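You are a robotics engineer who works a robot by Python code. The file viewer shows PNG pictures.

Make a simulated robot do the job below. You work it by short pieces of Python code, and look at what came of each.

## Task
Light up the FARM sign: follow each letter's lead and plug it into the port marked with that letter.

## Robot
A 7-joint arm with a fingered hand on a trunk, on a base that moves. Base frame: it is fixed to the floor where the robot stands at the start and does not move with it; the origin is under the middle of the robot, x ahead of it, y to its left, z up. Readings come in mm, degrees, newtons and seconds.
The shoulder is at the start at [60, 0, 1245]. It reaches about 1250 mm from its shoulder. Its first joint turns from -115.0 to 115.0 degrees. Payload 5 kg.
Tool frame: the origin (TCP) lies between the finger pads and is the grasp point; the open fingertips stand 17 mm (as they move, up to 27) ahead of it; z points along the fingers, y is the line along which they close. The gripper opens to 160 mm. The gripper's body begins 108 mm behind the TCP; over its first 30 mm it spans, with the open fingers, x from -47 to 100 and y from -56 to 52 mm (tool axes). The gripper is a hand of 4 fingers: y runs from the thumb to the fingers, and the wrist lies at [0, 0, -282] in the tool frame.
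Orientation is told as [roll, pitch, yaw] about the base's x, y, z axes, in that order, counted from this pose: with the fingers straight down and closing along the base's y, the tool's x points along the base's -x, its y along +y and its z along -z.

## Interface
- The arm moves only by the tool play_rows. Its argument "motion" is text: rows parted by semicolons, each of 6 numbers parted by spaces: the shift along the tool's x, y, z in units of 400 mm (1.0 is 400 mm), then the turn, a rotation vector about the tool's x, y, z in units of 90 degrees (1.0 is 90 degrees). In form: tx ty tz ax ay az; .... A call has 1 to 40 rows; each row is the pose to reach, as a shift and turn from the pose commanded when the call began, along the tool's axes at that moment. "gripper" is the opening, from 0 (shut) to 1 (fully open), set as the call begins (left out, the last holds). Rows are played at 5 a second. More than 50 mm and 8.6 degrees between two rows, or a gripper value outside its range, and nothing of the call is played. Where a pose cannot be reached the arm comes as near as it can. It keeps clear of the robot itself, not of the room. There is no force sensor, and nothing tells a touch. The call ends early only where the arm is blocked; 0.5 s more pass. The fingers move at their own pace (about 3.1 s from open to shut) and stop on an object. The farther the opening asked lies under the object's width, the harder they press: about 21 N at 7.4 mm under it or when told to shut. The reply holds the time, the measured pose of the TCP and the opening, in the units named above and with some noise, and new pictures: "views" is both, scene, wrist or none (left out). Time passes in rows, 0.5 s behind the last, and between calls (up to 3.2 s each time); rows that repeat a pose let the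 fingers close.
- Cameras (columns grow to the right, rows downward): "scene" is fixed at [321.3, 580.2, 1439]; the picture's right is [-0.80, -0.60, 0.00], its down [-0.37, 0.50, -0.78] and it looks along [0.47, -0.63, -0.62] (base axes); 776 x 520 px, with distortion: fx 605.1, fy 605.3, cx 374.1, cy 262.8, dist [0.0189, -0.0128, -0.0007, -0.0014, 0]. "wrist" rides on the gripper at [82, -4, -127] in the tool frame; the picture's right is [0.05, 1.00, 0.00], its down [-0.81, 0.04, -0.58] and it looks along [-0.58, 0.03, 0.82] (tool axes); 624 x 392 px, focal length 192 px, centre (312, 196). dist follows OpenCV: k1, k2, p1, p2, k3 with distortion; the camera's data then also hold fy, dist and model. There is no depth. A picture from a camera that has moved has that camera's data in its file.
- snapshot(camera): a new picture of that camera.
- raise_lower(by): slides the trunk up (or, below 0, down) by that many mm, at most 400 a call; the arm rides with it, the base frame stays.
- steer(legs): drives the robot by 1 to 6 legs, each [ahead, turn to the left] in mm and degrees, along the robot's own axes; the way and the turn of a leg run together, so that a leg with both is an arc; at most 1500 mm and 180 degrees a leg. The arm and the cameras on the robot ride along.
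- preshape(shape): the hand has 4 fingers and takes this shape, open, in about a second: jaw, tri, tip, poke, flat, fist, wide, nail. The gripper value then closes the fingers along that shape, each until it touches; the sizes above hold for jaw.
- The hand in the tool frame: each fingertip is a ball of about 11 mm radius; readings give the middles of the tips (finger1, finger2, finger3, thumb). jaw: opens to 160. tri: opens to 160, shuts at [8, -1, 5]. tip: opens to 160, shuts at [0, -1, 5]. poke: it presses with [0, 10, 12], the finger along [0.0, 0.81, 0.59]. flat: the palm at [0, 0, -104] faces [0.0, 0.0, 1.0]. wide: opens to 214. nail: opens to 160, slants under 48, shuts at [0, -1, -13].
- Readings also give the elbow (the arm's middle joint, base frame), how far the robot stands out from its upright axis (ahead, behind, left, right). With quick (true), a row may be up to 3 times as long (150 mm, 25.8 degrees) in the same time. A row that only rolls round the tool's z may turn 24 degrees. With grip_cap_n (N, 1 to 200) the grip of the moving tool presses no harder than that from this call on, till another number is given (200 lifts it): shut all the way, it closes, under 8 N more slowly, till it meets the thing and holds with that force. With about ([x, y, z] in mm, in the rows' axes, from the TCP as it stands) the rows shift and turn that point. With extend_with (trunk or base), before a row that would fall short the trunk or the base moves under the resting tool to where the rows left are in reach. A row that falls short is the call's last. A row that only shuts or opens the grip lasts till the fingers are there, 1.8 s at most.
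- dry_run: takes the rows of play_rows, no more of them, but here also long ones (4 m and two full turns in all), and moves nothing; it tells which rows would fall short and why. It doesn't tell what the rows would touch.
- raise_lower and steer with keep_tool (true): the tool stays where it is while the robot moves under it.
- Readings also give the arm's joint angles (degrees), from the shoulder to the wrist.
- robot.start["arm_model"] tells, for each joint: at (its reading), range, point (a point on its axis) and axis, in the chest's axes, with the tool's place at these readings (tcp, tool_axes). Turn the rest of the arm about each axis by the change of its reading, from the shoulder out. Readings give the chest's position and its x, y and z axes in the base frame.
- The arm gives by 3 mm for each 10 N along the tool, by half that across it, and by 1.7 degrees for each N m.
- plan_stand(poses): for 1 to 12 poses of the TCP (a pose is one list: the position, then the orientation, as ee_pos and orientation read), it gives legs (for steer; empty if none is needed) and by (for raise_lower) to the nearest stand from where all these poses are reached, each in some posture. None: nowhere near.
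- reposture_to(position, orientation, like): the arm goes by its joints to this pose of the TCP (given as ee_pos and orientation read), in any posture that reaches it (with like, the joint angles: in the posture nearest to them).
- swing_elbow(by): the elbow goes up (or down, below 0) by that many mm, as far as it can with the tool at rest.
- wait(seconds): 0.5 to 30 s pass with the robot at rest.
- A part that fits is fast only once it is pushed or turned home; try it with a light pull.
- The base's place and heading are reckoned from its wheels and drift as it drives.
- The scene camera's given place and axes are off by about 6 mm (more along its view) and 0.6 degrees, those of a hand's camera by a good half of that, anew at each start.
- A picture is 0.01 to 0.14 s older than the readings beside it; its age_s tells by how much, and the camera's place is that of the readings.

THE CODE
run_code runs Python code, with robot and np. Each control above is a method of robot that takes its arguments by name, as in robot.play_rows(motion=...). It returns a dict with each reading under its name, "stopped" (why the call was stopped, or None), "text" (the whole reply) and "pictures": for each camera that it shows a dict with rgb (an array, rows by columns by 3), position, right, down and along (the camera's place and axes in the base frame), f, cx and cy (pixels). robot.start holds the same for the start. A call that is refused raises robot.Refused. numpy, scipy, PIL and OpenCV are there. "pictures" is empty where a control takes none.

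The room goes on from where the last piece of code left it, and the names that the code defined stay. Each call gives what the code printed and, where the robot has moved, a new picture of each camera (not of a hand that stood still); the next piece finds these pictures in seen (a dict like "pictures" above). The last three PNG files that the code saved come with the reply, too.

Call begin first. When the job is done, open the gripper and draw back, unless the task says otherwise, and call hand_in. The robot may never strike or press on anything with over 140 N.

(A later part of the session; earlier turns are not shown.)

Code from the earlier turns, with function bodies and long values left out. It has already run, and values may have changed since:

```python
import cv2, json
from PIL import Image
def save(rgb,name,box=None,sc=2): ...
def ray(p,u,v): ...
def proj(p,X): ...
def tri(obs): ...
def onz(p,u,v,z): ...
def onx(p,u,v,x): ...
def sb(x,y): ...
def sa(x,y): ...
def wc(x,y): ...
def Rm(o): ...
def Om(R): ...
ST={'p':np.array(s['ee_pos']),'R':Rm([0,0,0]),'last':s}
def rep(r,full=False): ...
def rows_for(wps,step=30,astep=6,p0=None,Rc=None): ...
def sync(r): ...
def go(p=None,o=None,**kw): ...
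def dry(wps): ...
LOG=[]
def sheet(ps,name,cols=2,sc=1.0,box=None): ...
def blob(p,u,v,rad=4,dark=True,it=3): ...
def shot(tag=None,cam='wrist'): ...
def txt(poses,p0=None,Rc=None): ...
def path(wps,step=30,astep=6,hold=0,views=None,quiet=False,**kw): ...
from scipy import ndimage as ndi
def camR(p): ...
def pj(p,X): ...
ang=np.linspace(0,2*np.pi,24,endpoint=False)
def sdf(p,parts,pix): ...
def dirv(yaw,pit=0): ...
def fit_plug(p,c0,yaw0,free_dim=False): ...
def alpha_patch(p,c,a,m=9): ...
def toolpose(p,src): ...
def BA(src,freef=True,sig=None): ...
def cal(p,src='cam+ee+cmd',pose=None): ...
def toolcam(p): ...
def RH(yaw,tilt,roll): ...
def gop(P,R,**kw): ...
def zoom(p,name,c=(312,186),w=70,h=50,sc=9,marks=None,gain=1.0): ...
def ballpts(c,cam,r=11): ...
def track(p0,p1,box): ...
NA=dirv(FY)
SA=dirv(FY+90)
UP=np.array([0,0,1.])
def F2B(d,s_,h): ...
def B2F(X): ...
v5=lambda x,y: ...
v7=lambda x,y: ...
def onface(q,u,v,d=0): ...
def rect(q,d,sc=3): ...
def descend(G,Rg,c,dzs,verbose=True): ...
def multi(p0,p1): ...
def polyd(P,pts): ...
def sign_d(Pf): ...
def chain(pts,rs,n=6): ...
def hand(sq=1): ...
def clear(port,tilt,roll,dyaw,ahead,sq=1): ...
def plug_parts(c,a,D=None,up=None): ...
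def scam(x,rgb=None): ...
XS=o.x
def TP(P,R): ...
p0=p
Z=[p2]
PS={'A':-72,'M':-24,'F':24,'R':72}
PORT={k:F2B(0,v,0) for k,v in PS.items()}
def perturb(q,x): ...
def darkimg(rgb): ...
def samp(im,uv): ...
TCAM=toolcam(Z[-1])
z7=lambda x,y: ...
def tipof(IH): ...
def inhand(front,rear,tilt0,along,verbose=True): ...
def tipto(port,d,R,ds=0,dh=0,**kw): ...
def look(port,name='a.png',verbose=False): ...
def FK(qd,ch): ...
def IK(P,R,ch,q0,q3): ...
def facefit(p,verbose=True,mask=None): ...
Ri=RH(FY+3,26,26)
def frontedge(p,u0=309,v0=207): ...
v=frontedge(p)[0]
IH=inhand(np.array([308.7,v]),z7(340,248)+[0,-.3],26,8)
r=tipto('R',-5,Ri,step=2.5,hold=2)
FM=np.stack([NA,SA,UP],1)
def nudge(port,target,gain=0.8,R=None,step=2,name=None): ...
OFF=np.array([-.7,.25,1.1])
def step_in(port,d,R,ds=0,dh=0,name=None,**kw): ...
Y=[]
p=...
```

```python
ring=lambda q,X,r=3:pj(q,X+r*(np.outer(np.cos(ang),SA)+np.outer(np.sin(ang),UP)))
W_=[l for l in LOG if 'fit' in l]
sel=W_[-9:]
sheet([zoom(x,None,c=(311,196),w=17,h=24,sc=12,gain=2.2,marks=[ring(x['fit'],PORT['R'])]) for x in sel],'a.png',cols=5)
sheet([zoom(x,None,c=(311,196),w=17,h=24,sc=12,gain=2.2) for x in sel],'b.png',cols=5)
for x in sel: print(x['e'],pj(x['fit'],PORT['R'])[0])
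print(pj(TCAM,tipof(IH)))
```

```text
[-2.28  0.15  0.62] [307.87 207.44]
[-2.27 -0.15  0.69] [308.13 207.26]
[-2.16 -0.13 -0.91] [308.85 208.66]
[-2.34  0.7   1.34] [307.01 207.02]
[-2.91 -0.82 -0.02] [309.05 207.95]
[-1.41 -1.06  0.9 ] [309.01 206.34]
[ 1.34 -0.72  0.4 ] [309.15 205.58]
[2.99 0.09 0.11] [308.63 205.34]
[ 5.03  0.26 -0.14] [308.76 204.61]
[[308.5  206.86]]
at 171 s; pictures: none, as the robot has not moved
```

View /workdir/runs/start0/a.png

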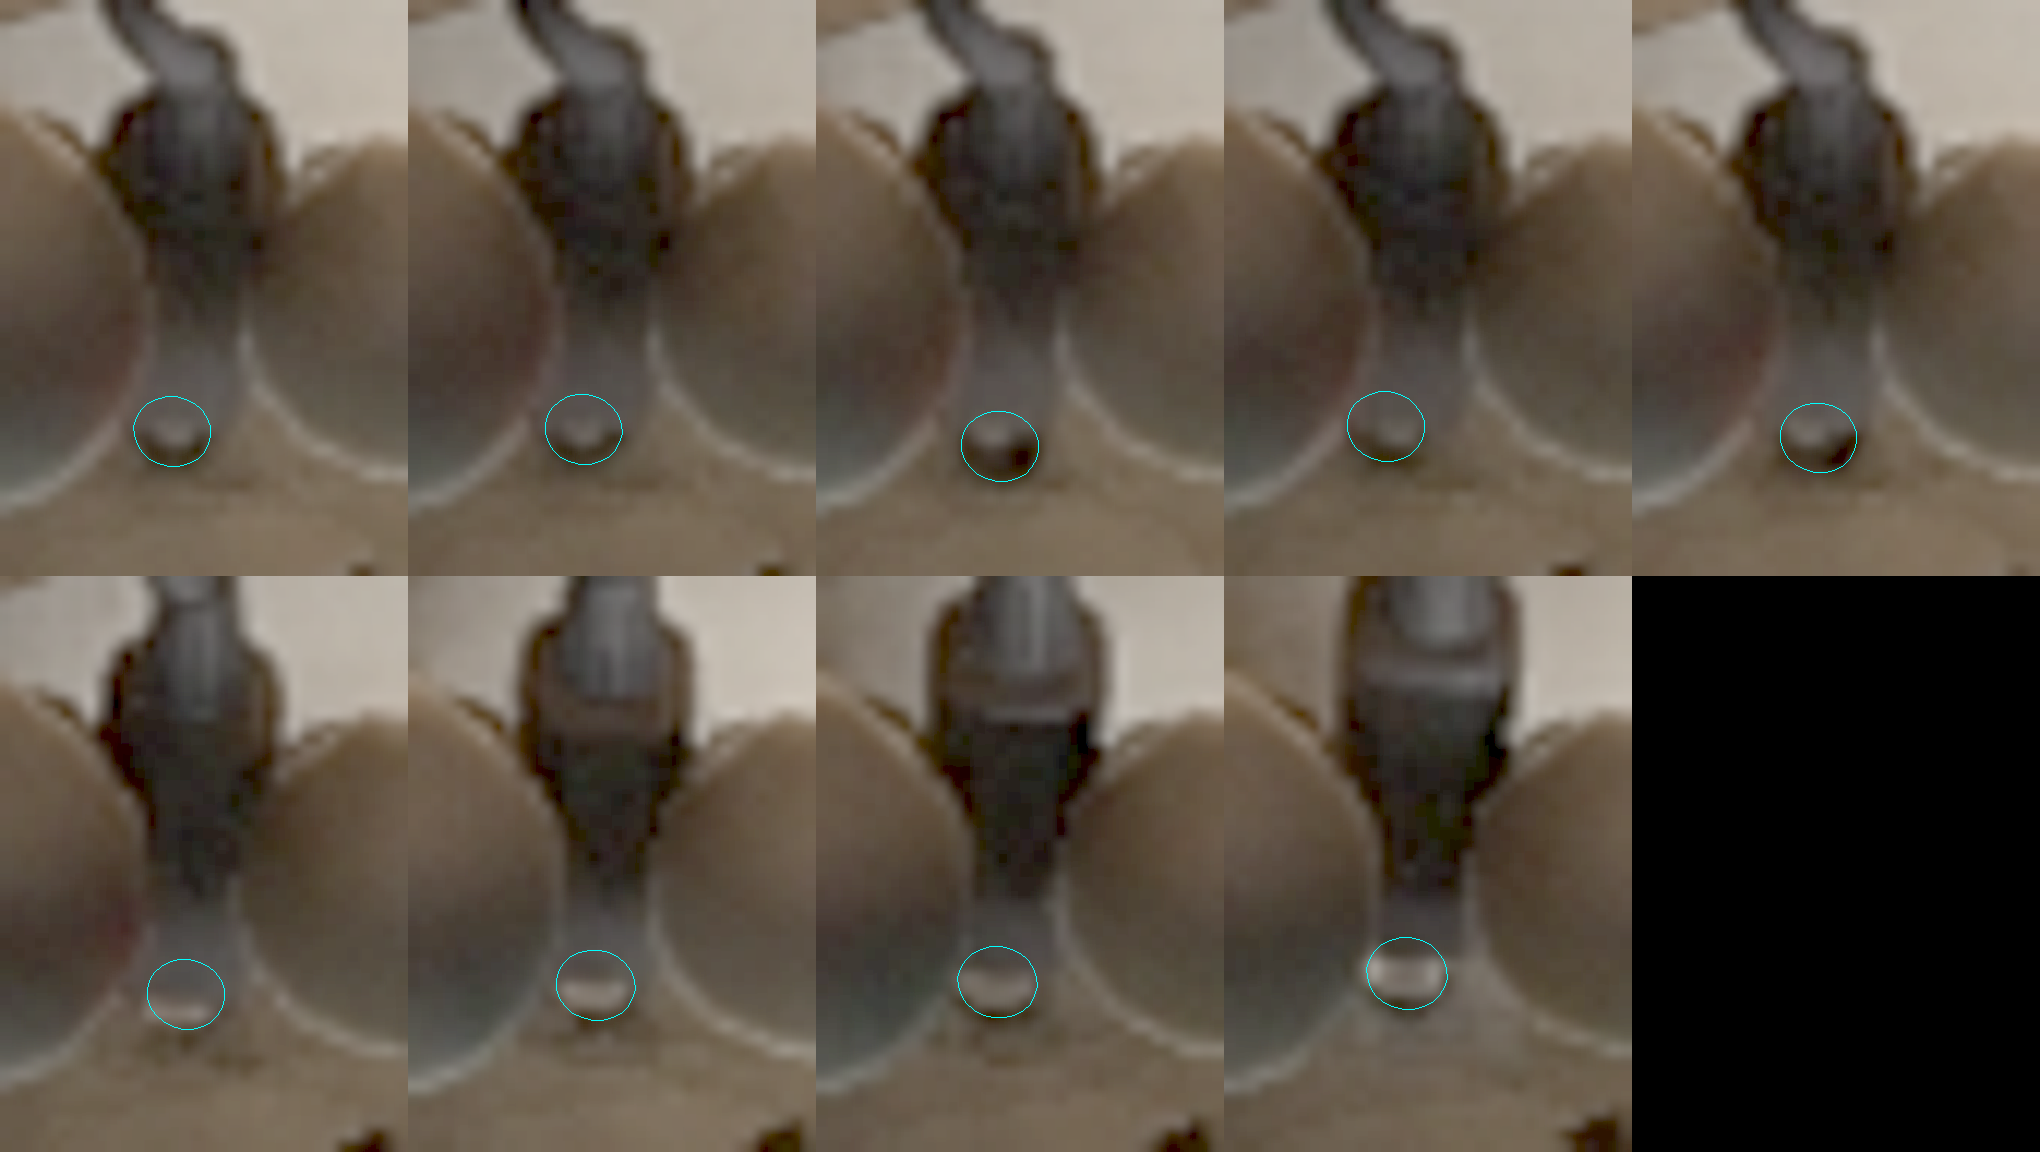

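View /workdir/runs/start0/b.png

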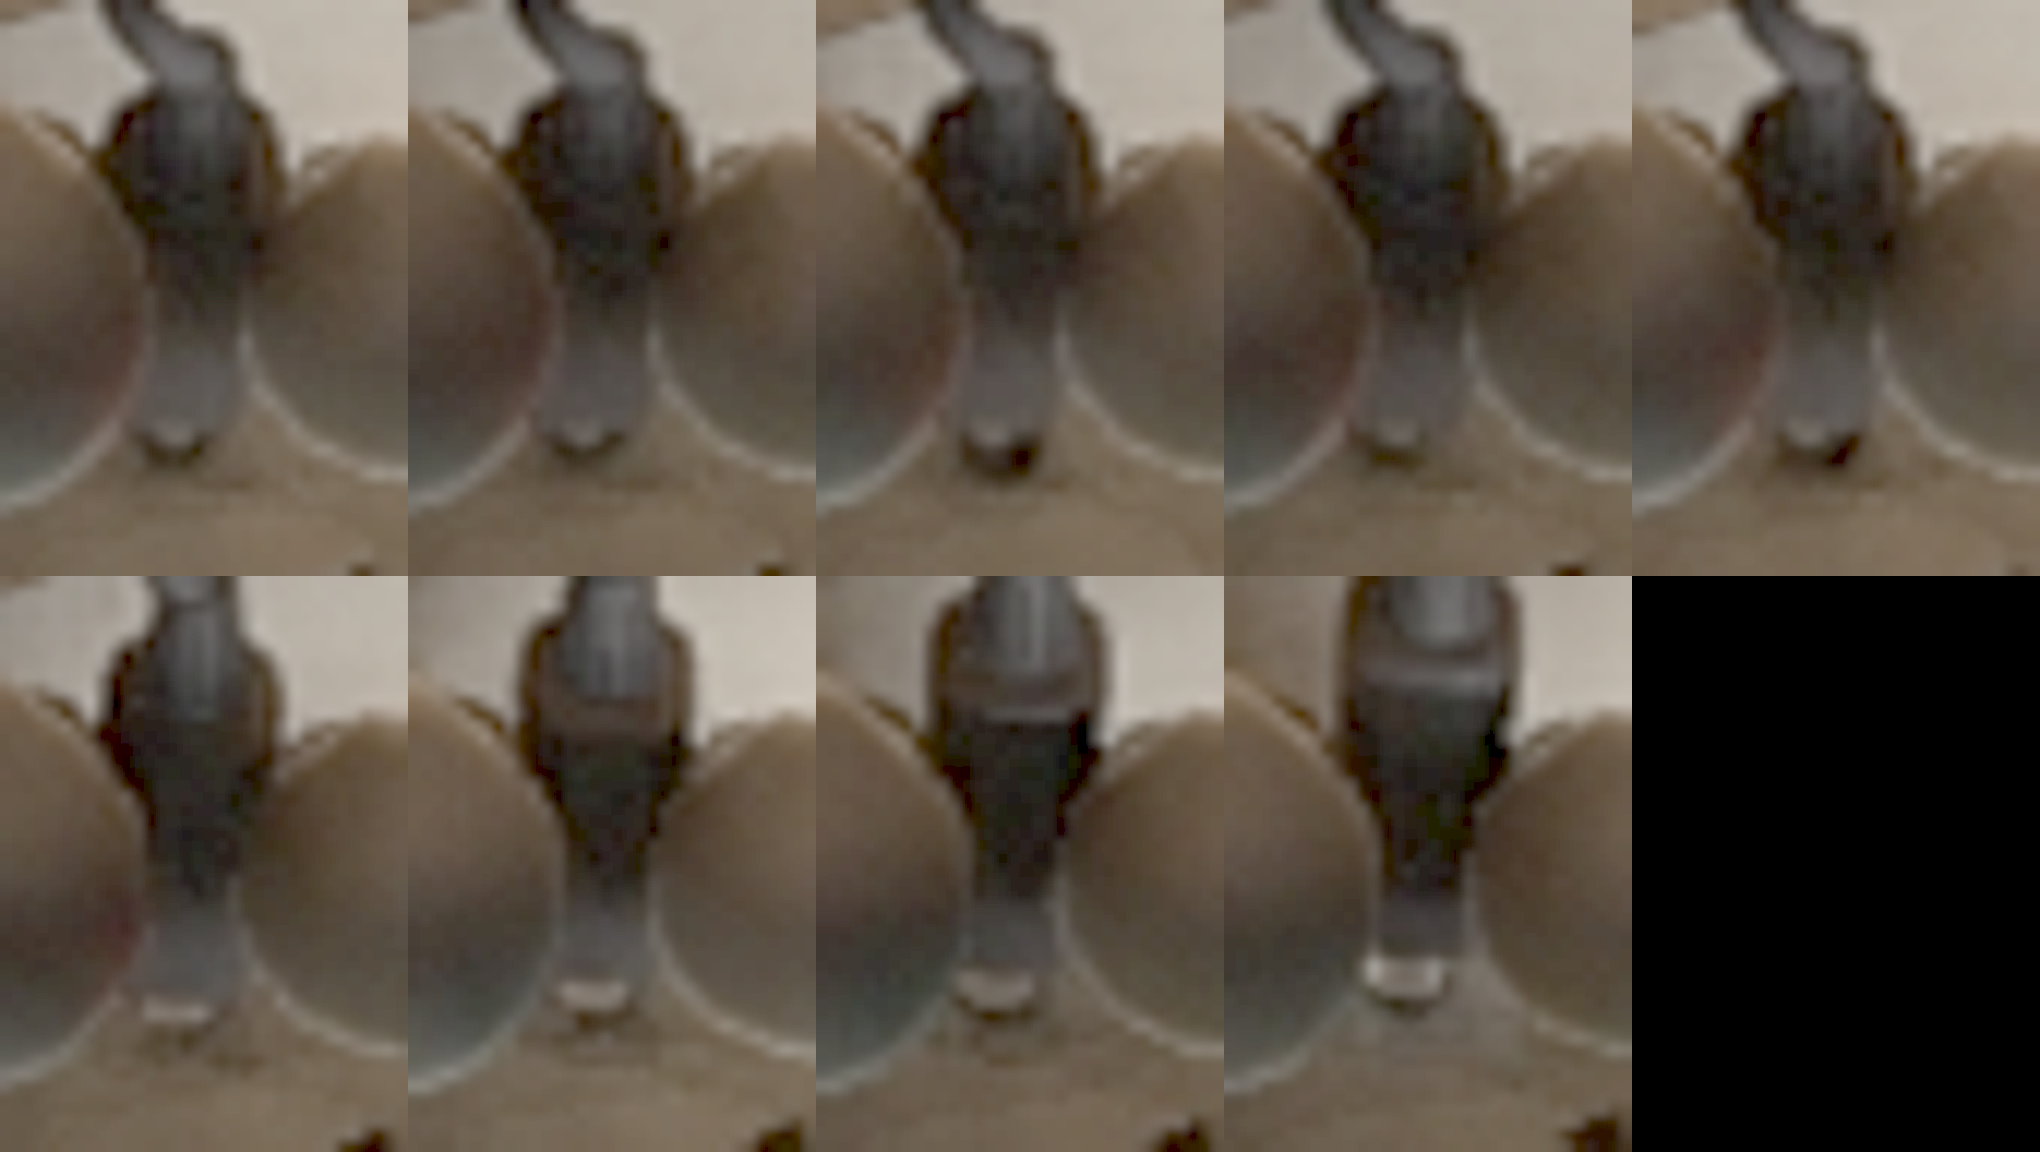

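```python
Y=[p]
for d in (4,2.5,0):
    p=step_in('R',d,Ri);Y.append(p)
sheet([zoom(x,None,c=(311,194),w=19,h=28,sc=10,gain=2.2,marks=[ring(x['fit'],PORT['R'])]) for x in Y],'a.png',cols=4)
```

```text
cmd d 4: tip d,s,h [ 4.75 -0.87 -0.12] axis yaw 1.9 pitch 2.0 true-cmd [ 0.15 -0.51  0.89] w 3.9
cmd d 2.5: tip d,s,h [ 3.38 -0.51 -0.16] axis yaw 2.0 pitch 2.0 true-cmd [ 0.24 -0.15  0.83] w 3.9
cmd d 0: tip d,s,h [ 1.04 -0.65  0.67] axis yaw 1.8 pitch 2.0 true-cmd [ 0.42 -0.22  1.68] w 3.8
at 174 s; pictures: scene, wrist, a.png
```

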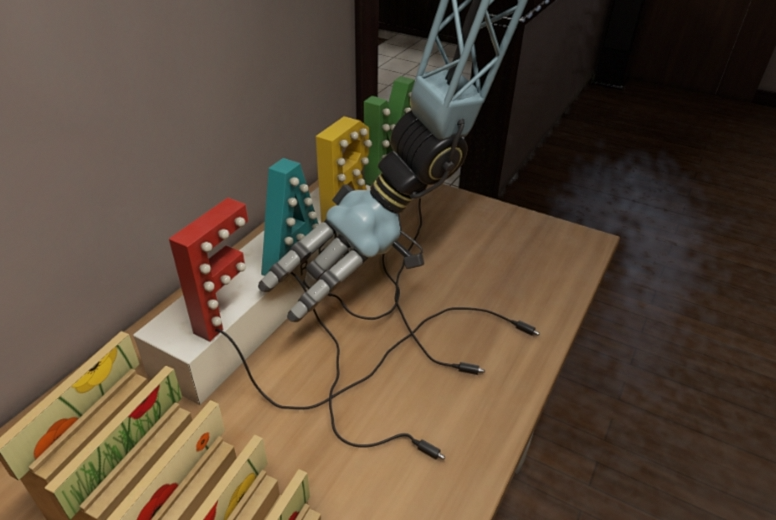

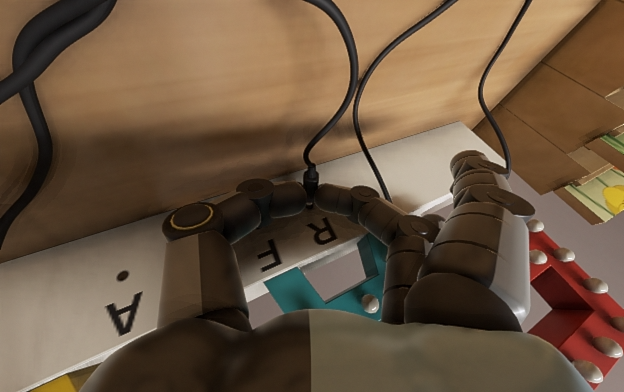

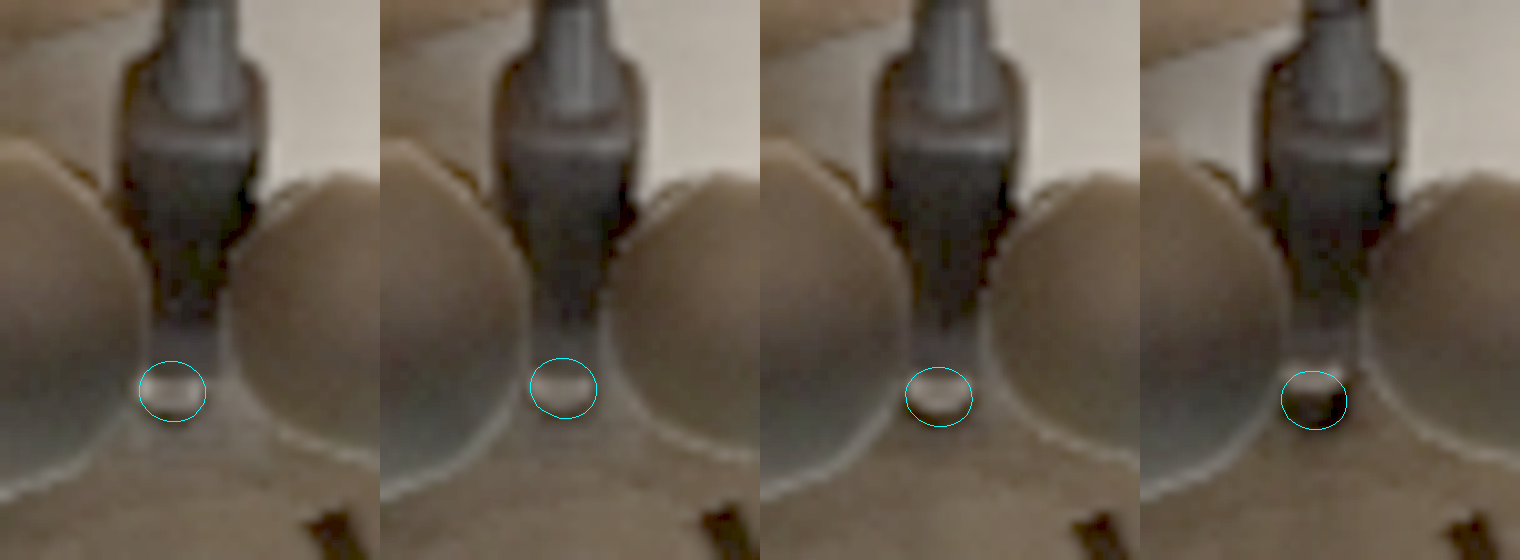

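```python
r=tipto('R',-30,Ri,step=6)
r=path([TP([770,30,806],RH(15,26,10)),TP([735,0,795],RH(40,26,2.5))],step=10,astep=4,hold=1);p=shot();ps=shot(cam='scene')
zoom(p,'a.png',c=(312,190),gain=2)
def topview(q,z=763.5,x0=440,x1=900,y0=-420,y1=320,sc=2):
    yy,xx=np.meshgrid(np.arange(y1,y0,-1/sc),np.arange(x1,x0,-1/sc))
    uv=pj(q,np.stack([xx.ravel(),yy.ravel(),np.full(xx.size,z)],1)).reshape(*xx.shape,2).astype(np.float32)
    im=cv2.remap(q['rgb'],uv[...,0],uv[...,1],cv2.INTER_CUBIC)
    for y in range(int(np.ceil(y0/50))*50,y1,50):
        u=int((y1-y)*sc);cv2.line(im,(u,0),(u,im.shape[0]),(200,200,90),1);cv2.putText(im,str(y),(u+2,15),0,.5,(255,255,255))
    for x in range(int(np.ceil(x0/50))*50,x1,50):
        v=int((x1-x)*sc);cv2.line(im,(0,v),(im.shape[1],v),(200,200,90),1);cv2.putText(im,str(x),(2,v-2),0,.5,(255,255,255))
    return im
Image.fromarray(topview(scam(XS,ps['rgb']))).save('b.png')
```

```text
t 175.6 pos [788.0, 53.1, 797.8] ori [28.9, -23.6, -3.5] w 3.2 stopped None
t 178.7 pos [739.6, 3.5, 782.8] ori [3.1, -26.4, 38.4] w 2.5 stopped None
at 179 s; pictures: scene, wrist, a.png, b.png
```

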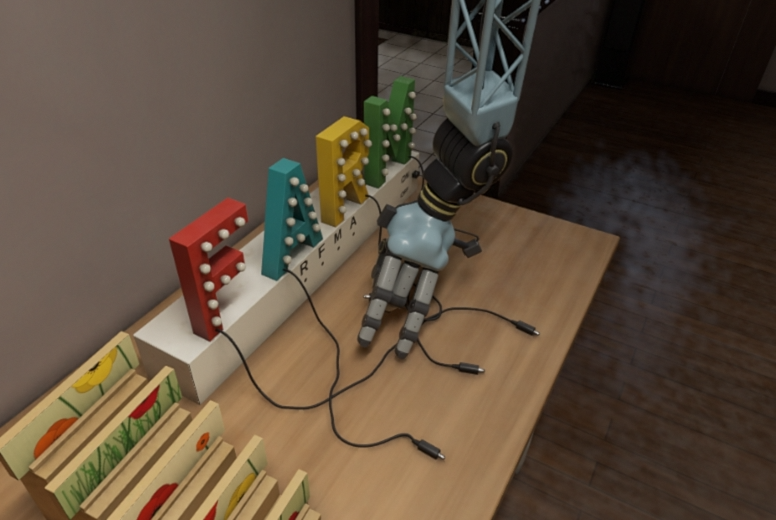

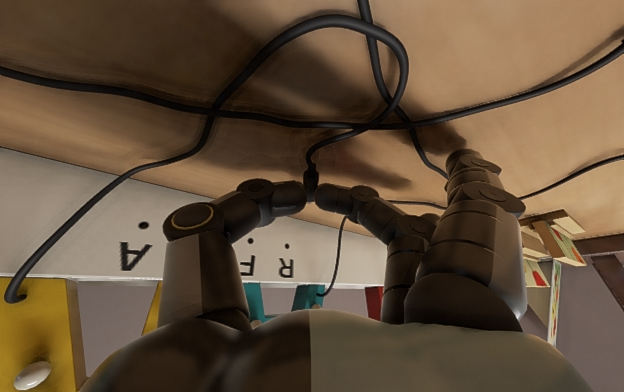

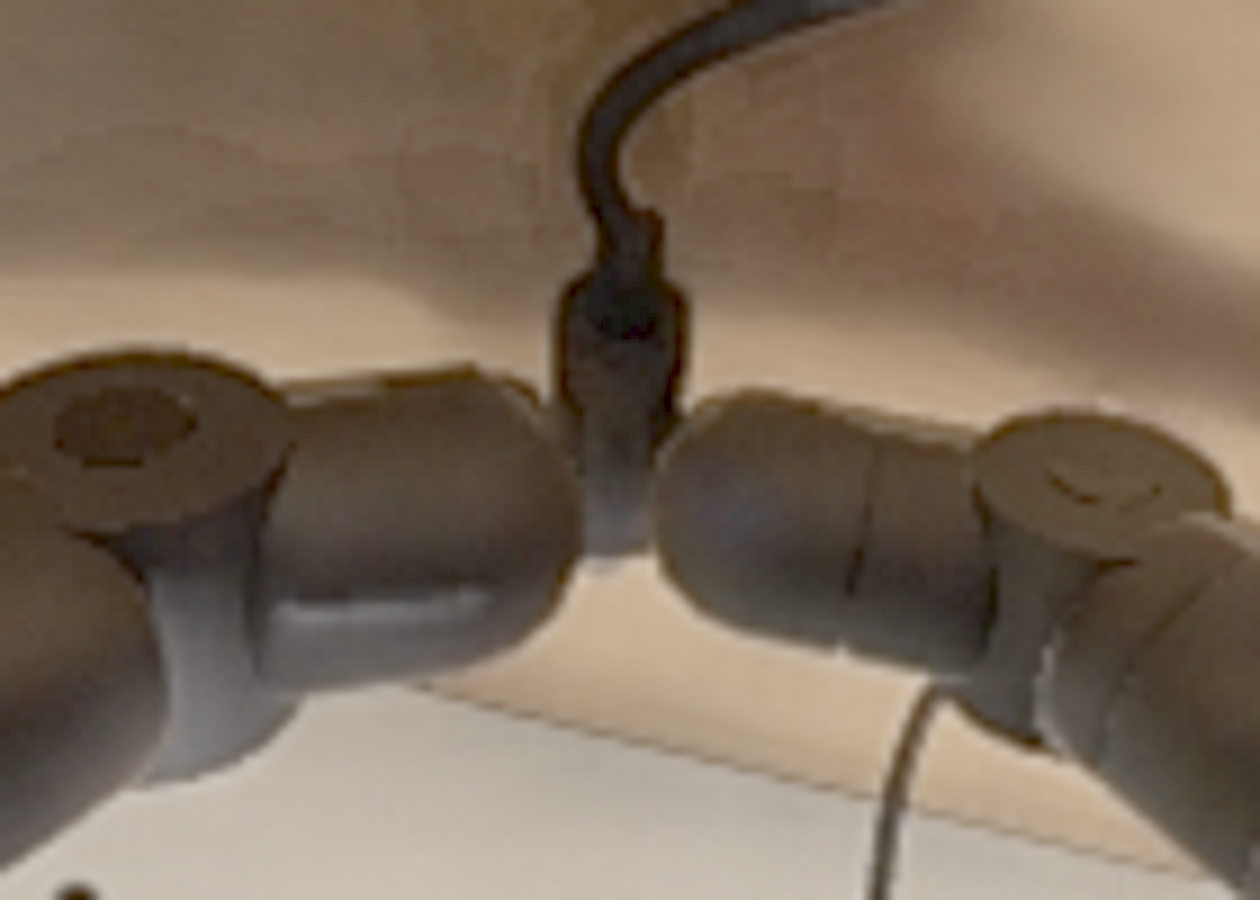

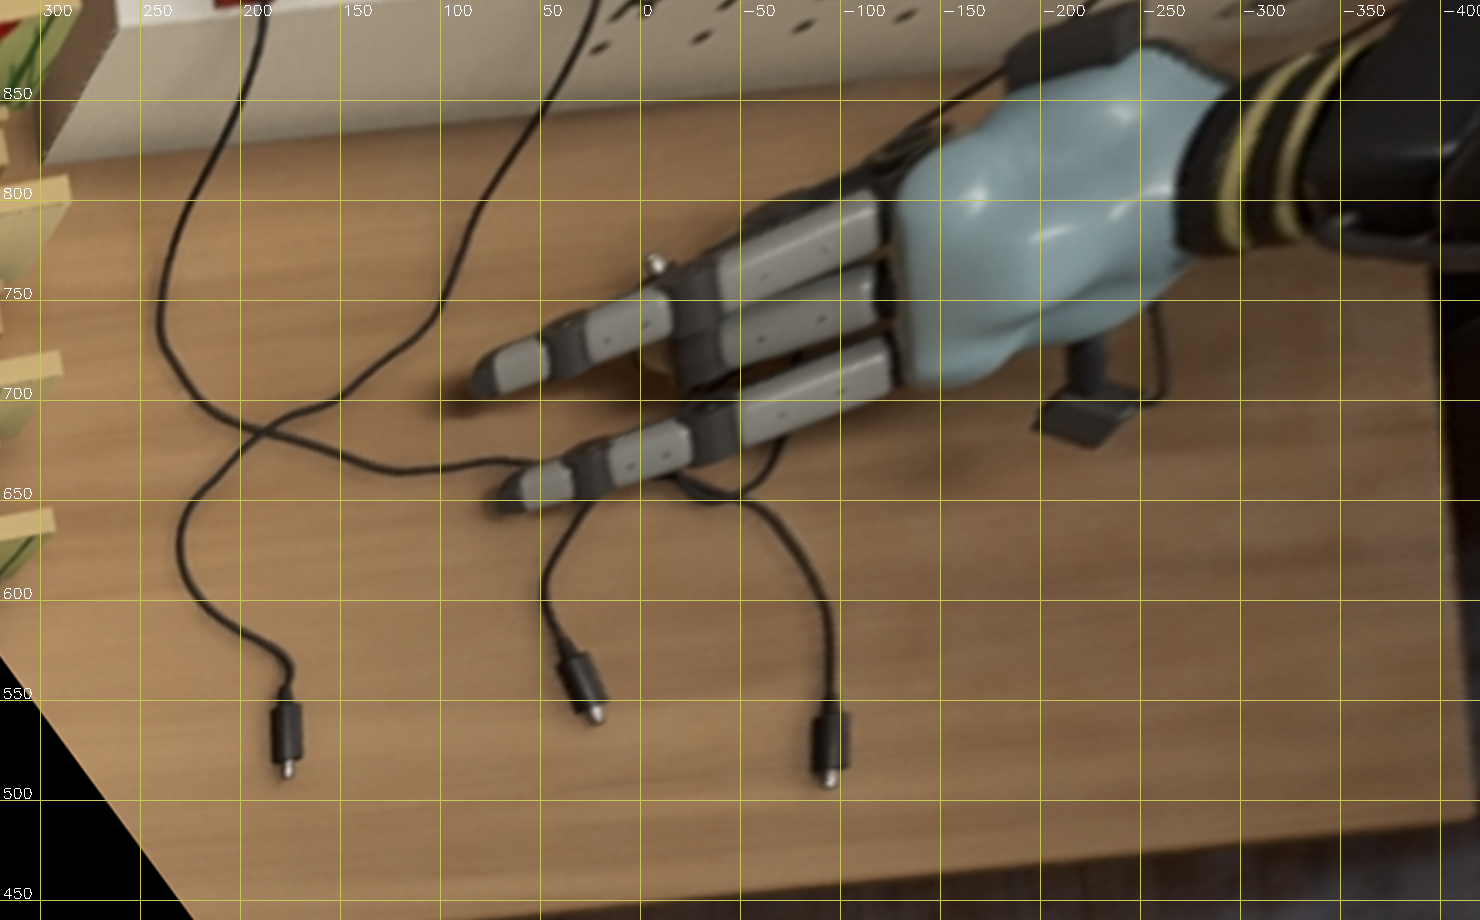

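```python
Rg=RH(28,26,2.5)
r=gop([762,5,786],Rg,step=8,astep=4);r=gop([762,5,775],Rg,step=3,hold=1);p1=shot()
r=go(gripper=20/160,hold=6);p2=shot()
r=robot.wait(seconds=1);ST['last']=r;p3=shot()
sheet([zoom(x,None,c=(312,192),w=50,h=35,sc=7,gain=2) for x in (p1,p2,p3)],'a.png')
```

```text
t 180.0 pos [765.9, 8.6, 775.6] ori [3.4, -26.2, 26.8] w 2.5 stopped None
t 181.2 pos [765.7, 8.2, 769.0] ori [5.5, -26.0, 26.0] w 2.6 stopped None
t 183.8 pos [765.4, 8.5, 765.1] ori [3.7, -26.2, 26.5] w 20.3 stopped None
at 185 s; pictures: scene, wrist, a.png
```

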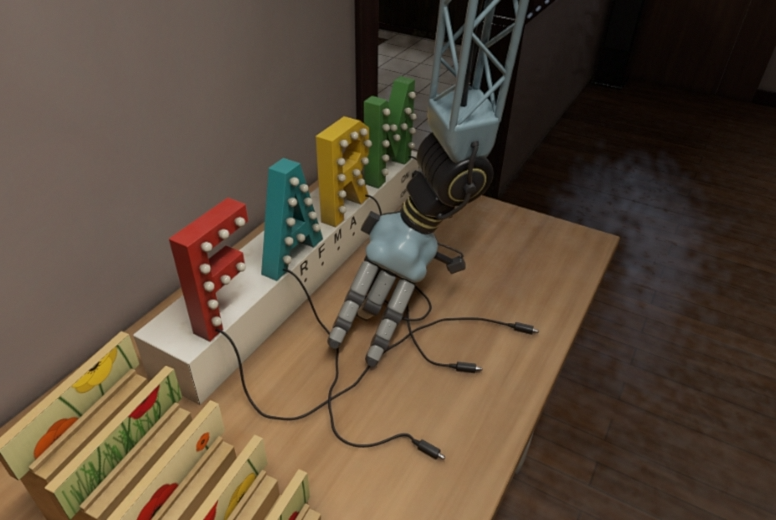

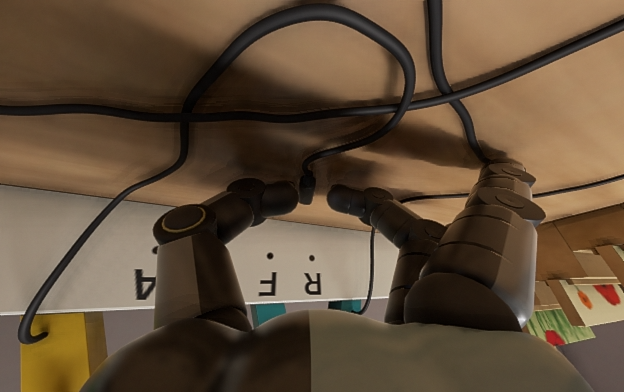

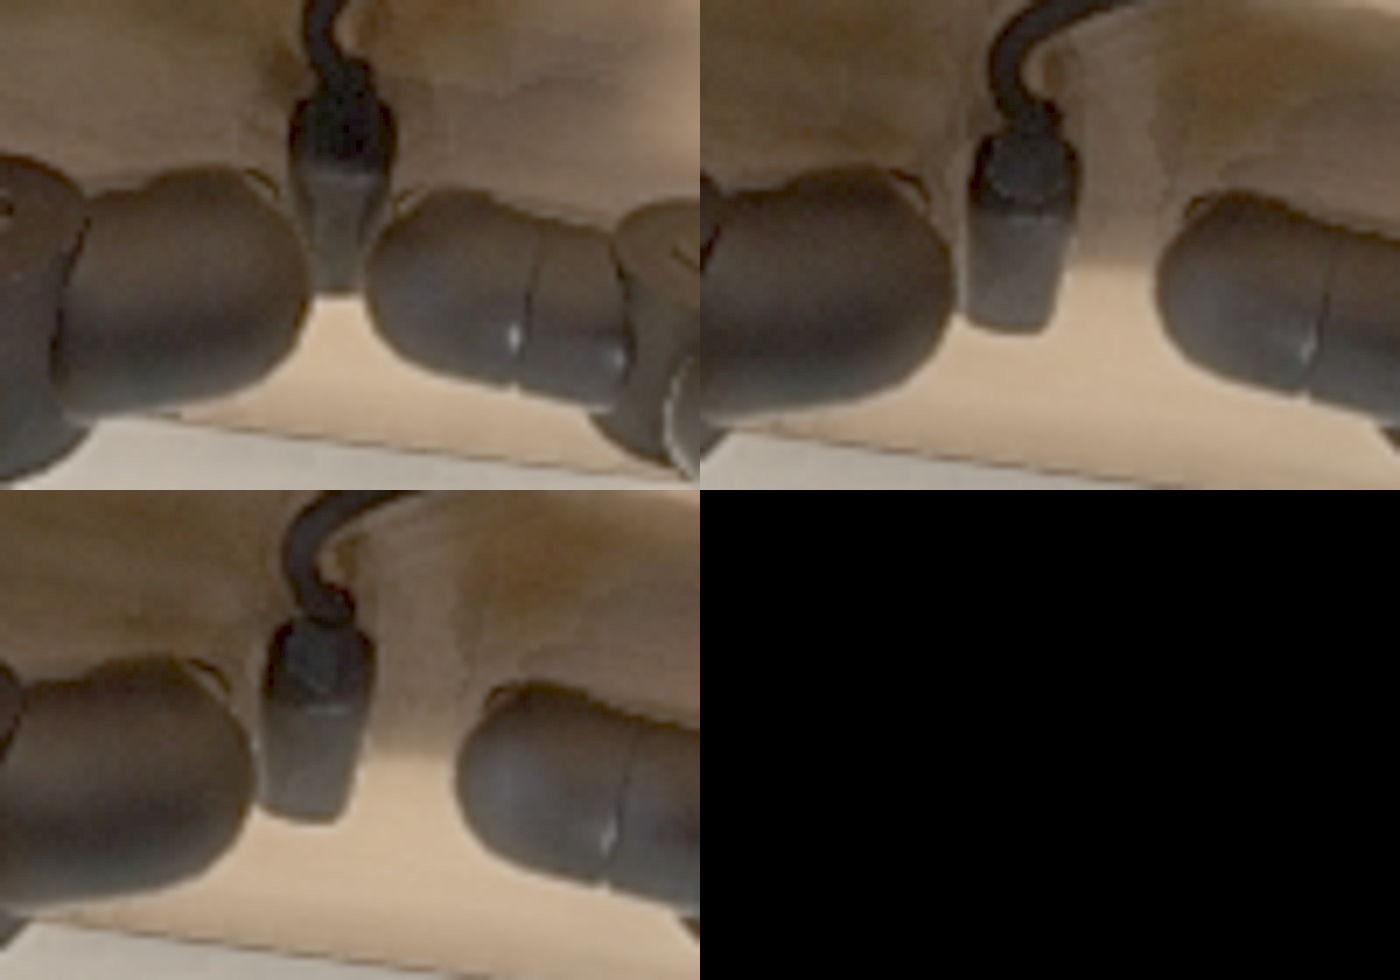

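```python
r=gop([762,5,800],Rg,step=8,hold=1);pa=shot()
r=gop([720,-10,900],RH(28,10,0),step=20,hold=1);p=shot();ps=shot(cam='scene')
print(fit_plug(cal(pa),np.array([764,2,767.]),26),fit_plug(cal(p),np.array([764,2,767.]),26))
Image.fromarray(topview(scam(XS,ps['rgb']))).save('b.png')
Image.fromarray(topview(cal(p))).save('a.png')
```

```text
t 186.0 pos [764.0, 10.4, 788.4] ori [2.8, -26.3, 26.8] w 20.3 stopped None
t 187.9 pos [719.8, -9.3, 886.7] ori [0.1, -10.6, 27.8] w 20.3 stopped None
(array([764.75,   4.06, 767.  ]), np.float64(25.96376153524922), np.float64(0.19270747030375582), array([], dtype=float64)) (array([766.4 ,   4.28, 767.  ]), np.float64(25.56153520610508), np.float64(0.0777054917043404), array([], dtype=float64))
at 188 s; pictures: scene, wrist, b.png, a.png
```

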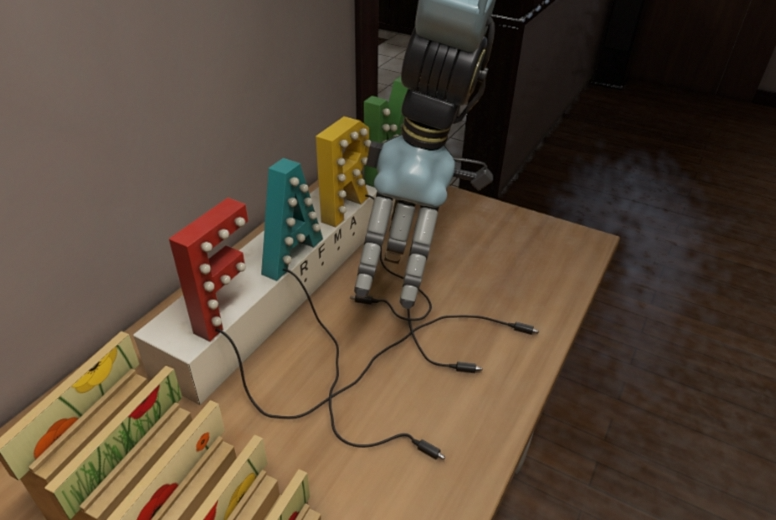

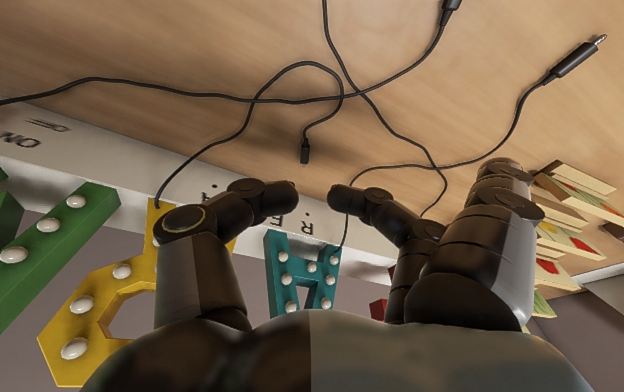

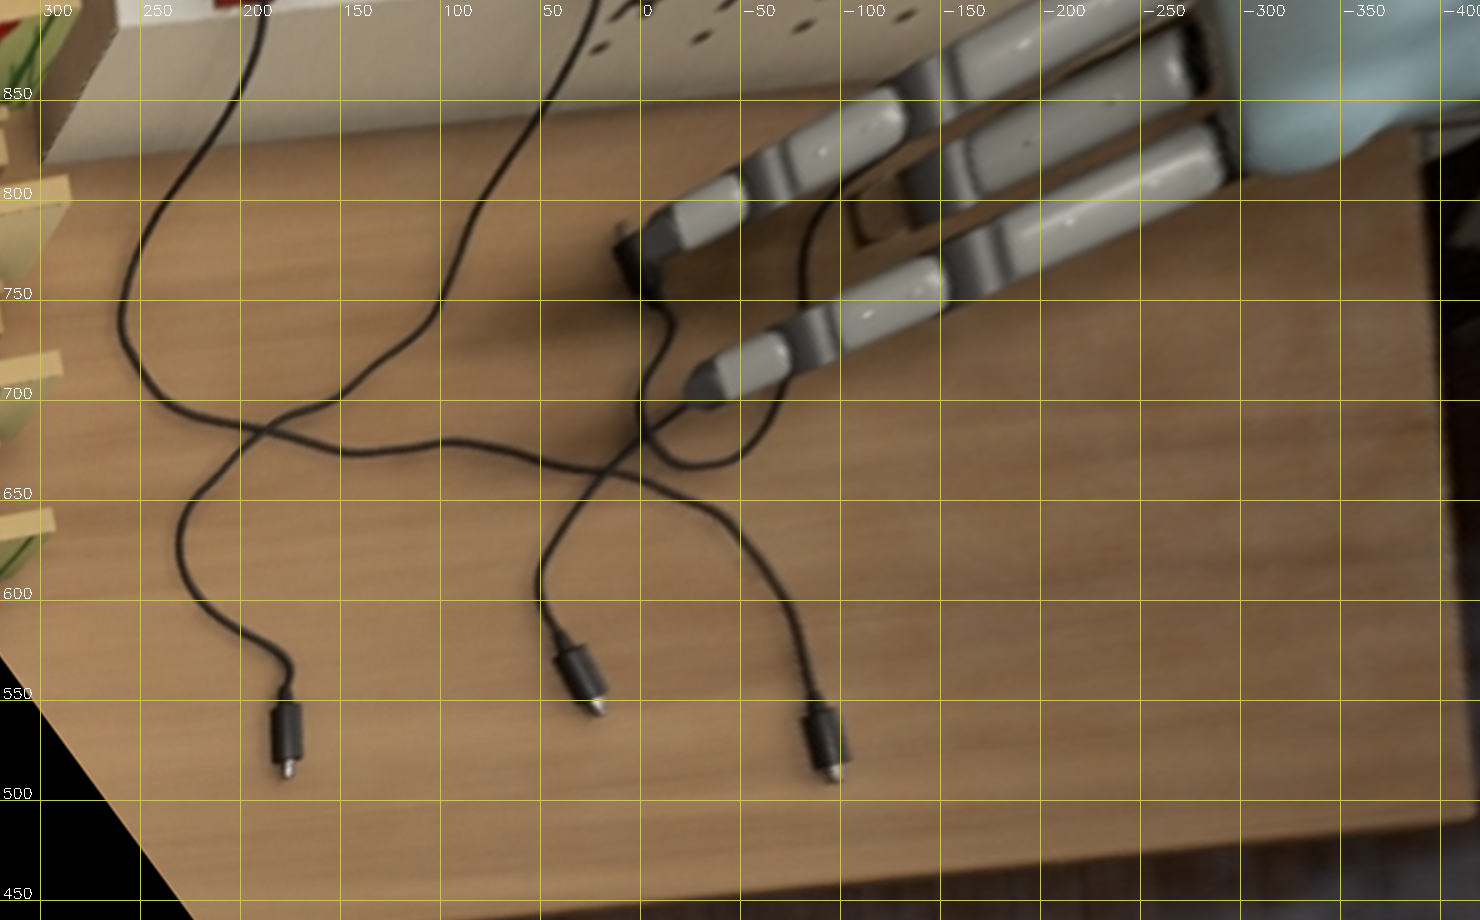

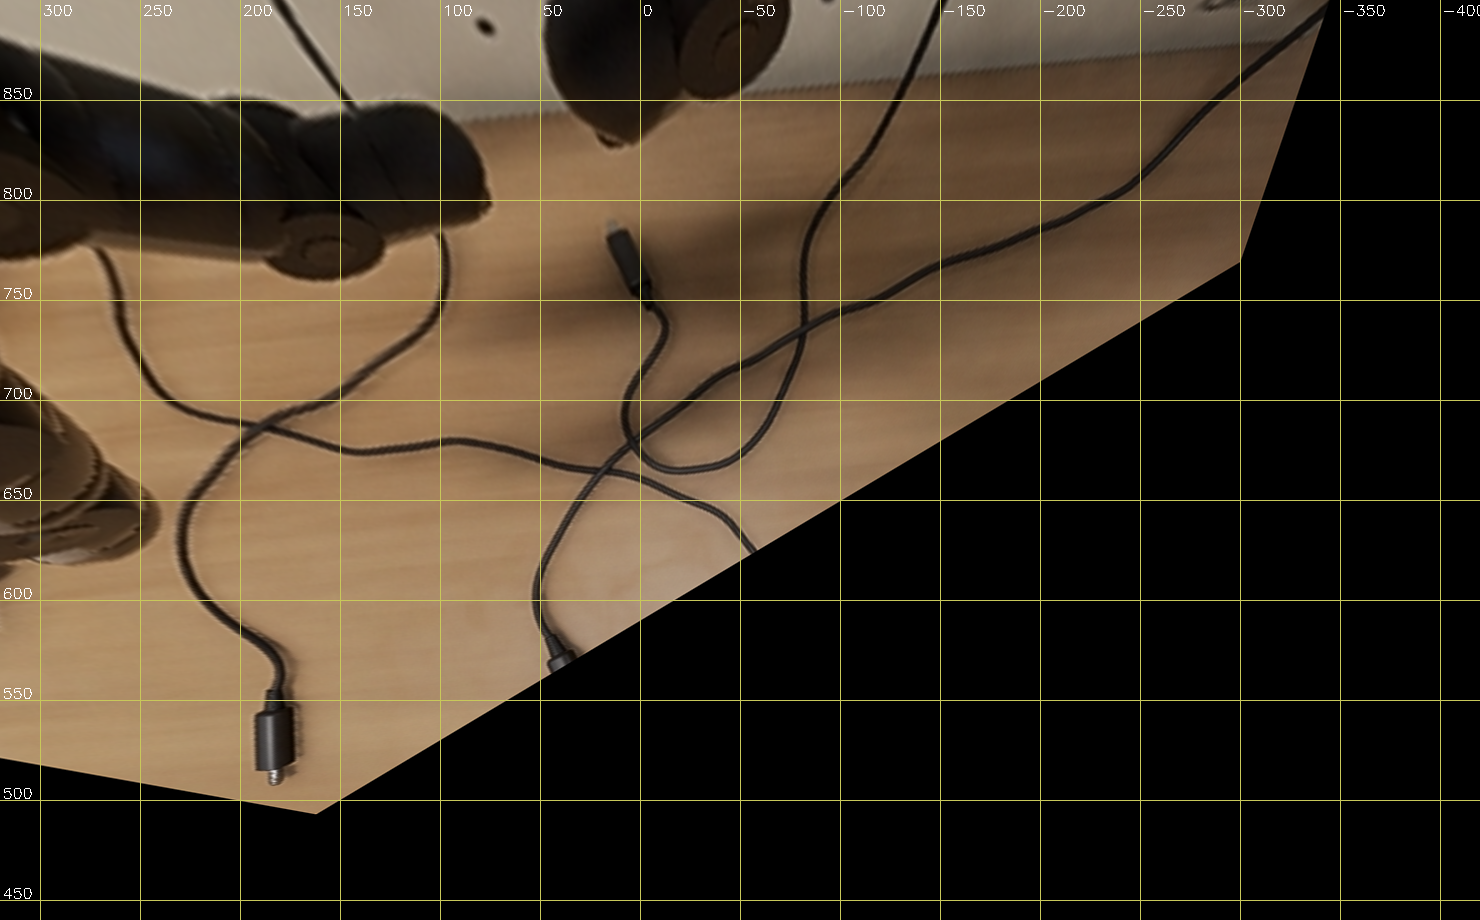

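```python
r=go([580,-60,1020],[0,0,28],step=30)
r=robot.raise_lower(by=-120,keep_tool=True);rep(r);print(r['joint angles'],r['chest position']);sync(r)
P_=np.array([580,-60,1020.]);R_=Rm([0,0,28])
x,cst=IK(P_,R_,np.array(r['chest position']),np.array([10,40,5,120,-10,20,-110.]),5);print(x,cst)
r=robot.reposture_to(position=list(P_),orientation=[0,0,28],like=[float(v) for v in x]);rep(r);print(r['joint angles'])
ST['p']=P_;ST['R']=R_;ST['last']=r
```

```text
t 189.7 pos [577.3, -59.8, 1021.2] ori [-0.2, -0.7, 28.0] w 20.3 stopped None
t 192.2 pos [577.2, -58.7, 1019.9] ori [-0.2, -0.6, 28.1] w 20.3 stopped None
[-48.0, 62.8, -72.1, 125.5, 76.4, 60.7, 172.4] [-0.9, 0.0, 1300.8]
[  10.85   31.46    5.    124.52   -6.35   24.25 -118.79] 7.553578167635098e-25
t 202.0 pos [580.6, -59.6, 1019.4] ori [0.0, 0.0, 28.0] w 20.3 stopped None
[12.6, 31.6, 7.1, 124.5, -9.1, 24.4, -116.4]
at 202 s; pictures: scene, wrist
```

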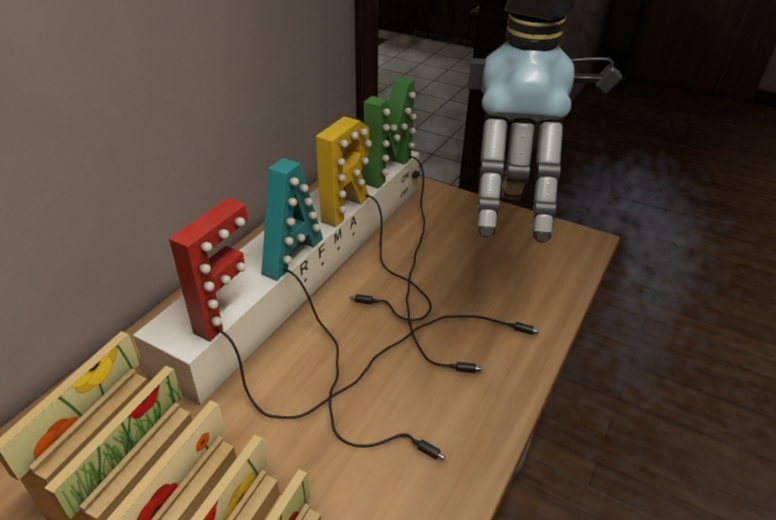

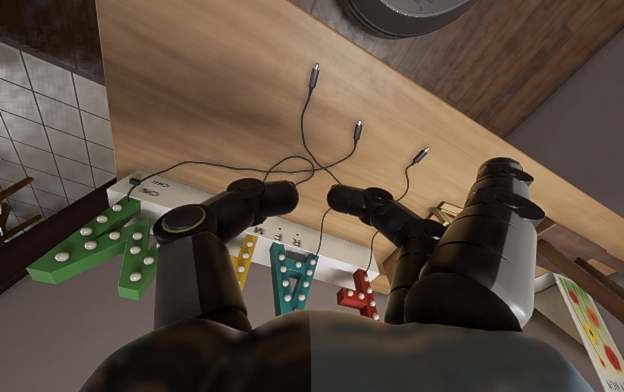

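```python
def locate(c,yaw,ps):
    fs=[fit_plug(cal(p) if p['cam']=='wrist' else scam(XS,p['rgb']),c,yaw) for p in ps]
    for f in fs:
        if f: print('   ',f[0],'%.1f %.3f'%(f[1],f[2]))
    fs=[f for f in fs if f and f[2]<.16] or [f for f in fs if f]
    w=np.array([1/f[2]**2 for f in fs]);w/=w.sum()
    return sum(a*f[0] for a,f in zip(w,fs)),sum(a*f[1] for a,f in zip(w,fs))
ps=shot(cam='scene')
r=gop([740,-5,860],RH(26,15,0),hold=1);pa=shot()
c,yaw=locate(np.array([766,4.2,767.]),25.6,[ps,pa])
Rg=RH(yaw,26,4.5);G=c-7.5*dirv(yaw)+[0,0,6]
r=gop(G+[0,0,14],Rg,step=15,hold=2);p=shot();q=cal(p);print(fit_plug(q,c,yaw),r['joint angles'])
zoom(p,'a.png',c=(312,192),marks=[pj(q,P) for P in plug_parts(c,dirv(yaw))],gain=1.6)
```

```text
t 204.5 pos [743.1, -2.5, 845.9] ori [0.1, -14.9, 26.0] w 20.3 stopped None
    [765.84   2.97 767.  ] 23.1 0.112
    [764.99   3.92 767.  ] 26.3 0.149
t 206.3 pos [763.2, 3.3, 775.0] ori [4.9, -26.0, 22.3] w 20.3 stopped None
(array([764.8 ,   4.75, 767.  ]), np.float64(26.233365338169726), np.float64(0.1877458896197486), array([], dtype=float64)) [23.6, 68.1, 21.1, 103.7, -7.3, -7.5, -124.3]
at 206 s; pictures: scene, wrist, a.png
```

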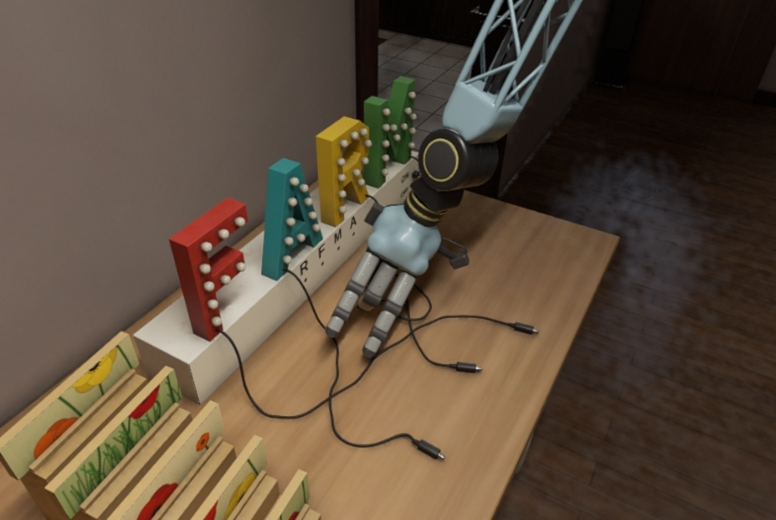

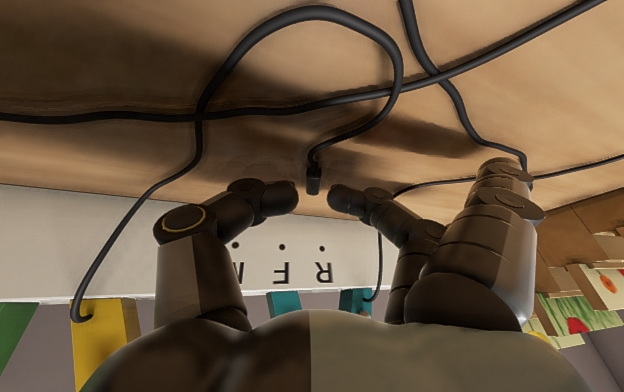

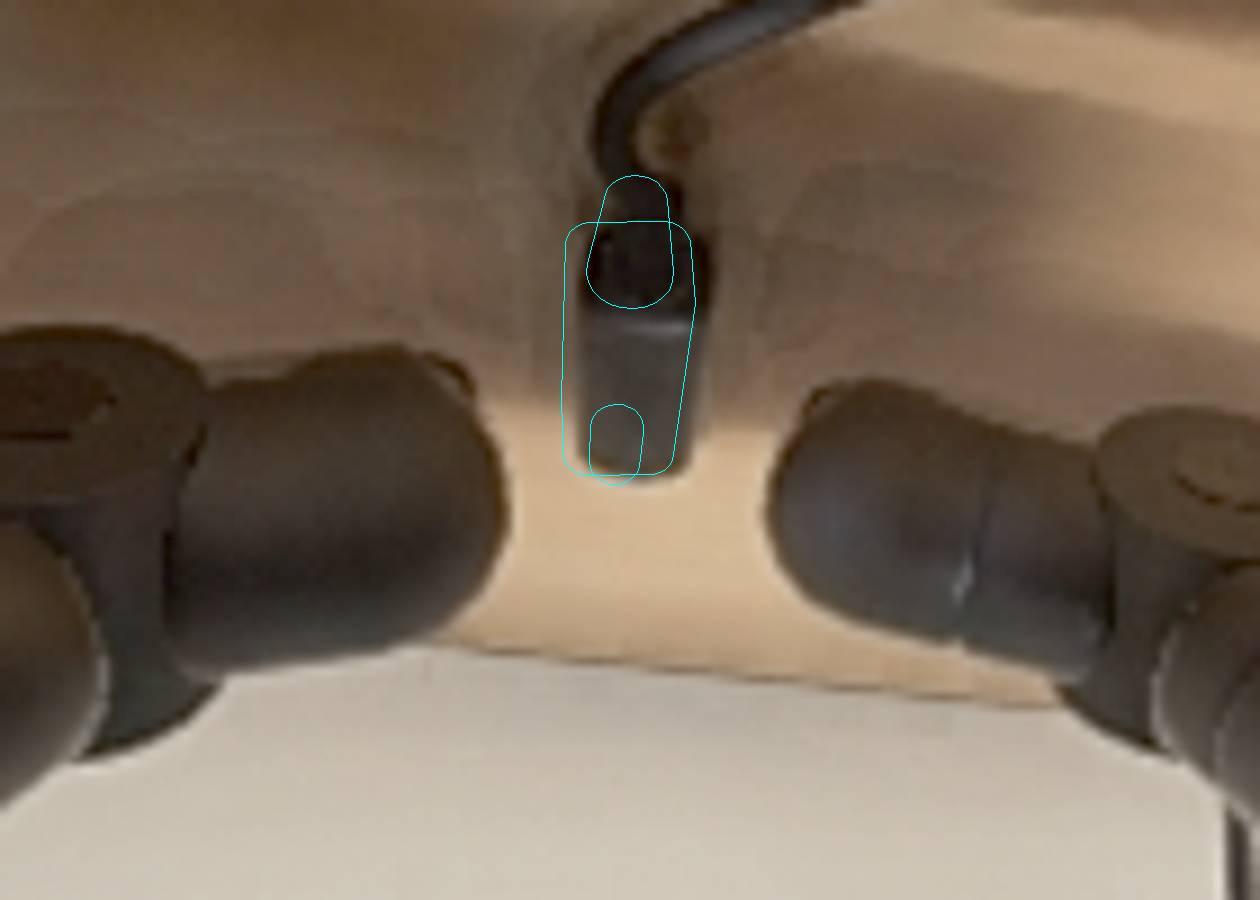

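```python
PIN=np.array([0,-1.2,-13.3])
c=np.array([765.5,4.6,767.]);yaw=26;Rg=RH(yaw,26,3.5);G=c-7.5*dirv(yaw)+[0,0,6]
r=gop(G+[0,0,5],Rg,step=5,hold=1);r=gop(G+[0,0,-1.5],Rg,step=2,hold=1);p0=shot()
r=go(gripper=0,grip_cap_n=5,hold=10);p1=shot()
r=gop(G+[0,0,22],Rg,step=5,hold=1);p2=shot();print(r['fingertips'])
r=path([TP([715,30,800],RH(52,26,3.5)),TP([676,60,797],RH(78,26,3.5))],step=10,astep=4,hold=1);p3=shot();print(r['joint angles'])
sheet([zoom(x,None,c=(312,192),w=50,h=35,sc=7,gain=2) for x in (p0,p1,p2,p3)],'a.png')
Image.fromarray(topview(cal(p3),x0=560,x1=780,y0=-60,y1=220,sc=4)).save('b.png')
```

```text
t 207.1 pos [763.1, 6.0, 766.7] ori [4.2, -26.1, 24.2] w 20.3 stopped None
t 208.3 pos [763.5, 4.0, 762.0] ori [4.6, -26.1, 23.7] w 20.9 stopped None
t 211.5 pos [761.6, 5.8, 761.5] ori [4.9, -26.0, 23.8] w 5.8 stopped None
t 213.1 pos [764.3, 4.5, 782.5] ori [4.2, -26.0, 24.2] w 4.7 stopped None
[[30.1, 109.1, -3.1], [0.6, 11.6, -11.7], [-29.7, 112.3, -4.5], [-0.1, -17.9, -14.0]]
t 216.6 pos [676.1, 64.4, 785.0] ori [3.9, -25.9, 76.4] w 4.1 stopped None
[36.3, 74.3, 38.4, 103.7, -39.2, 18.7, -150.2]
at 217 s; pictures: scene, wrist, a.png, b.png
```

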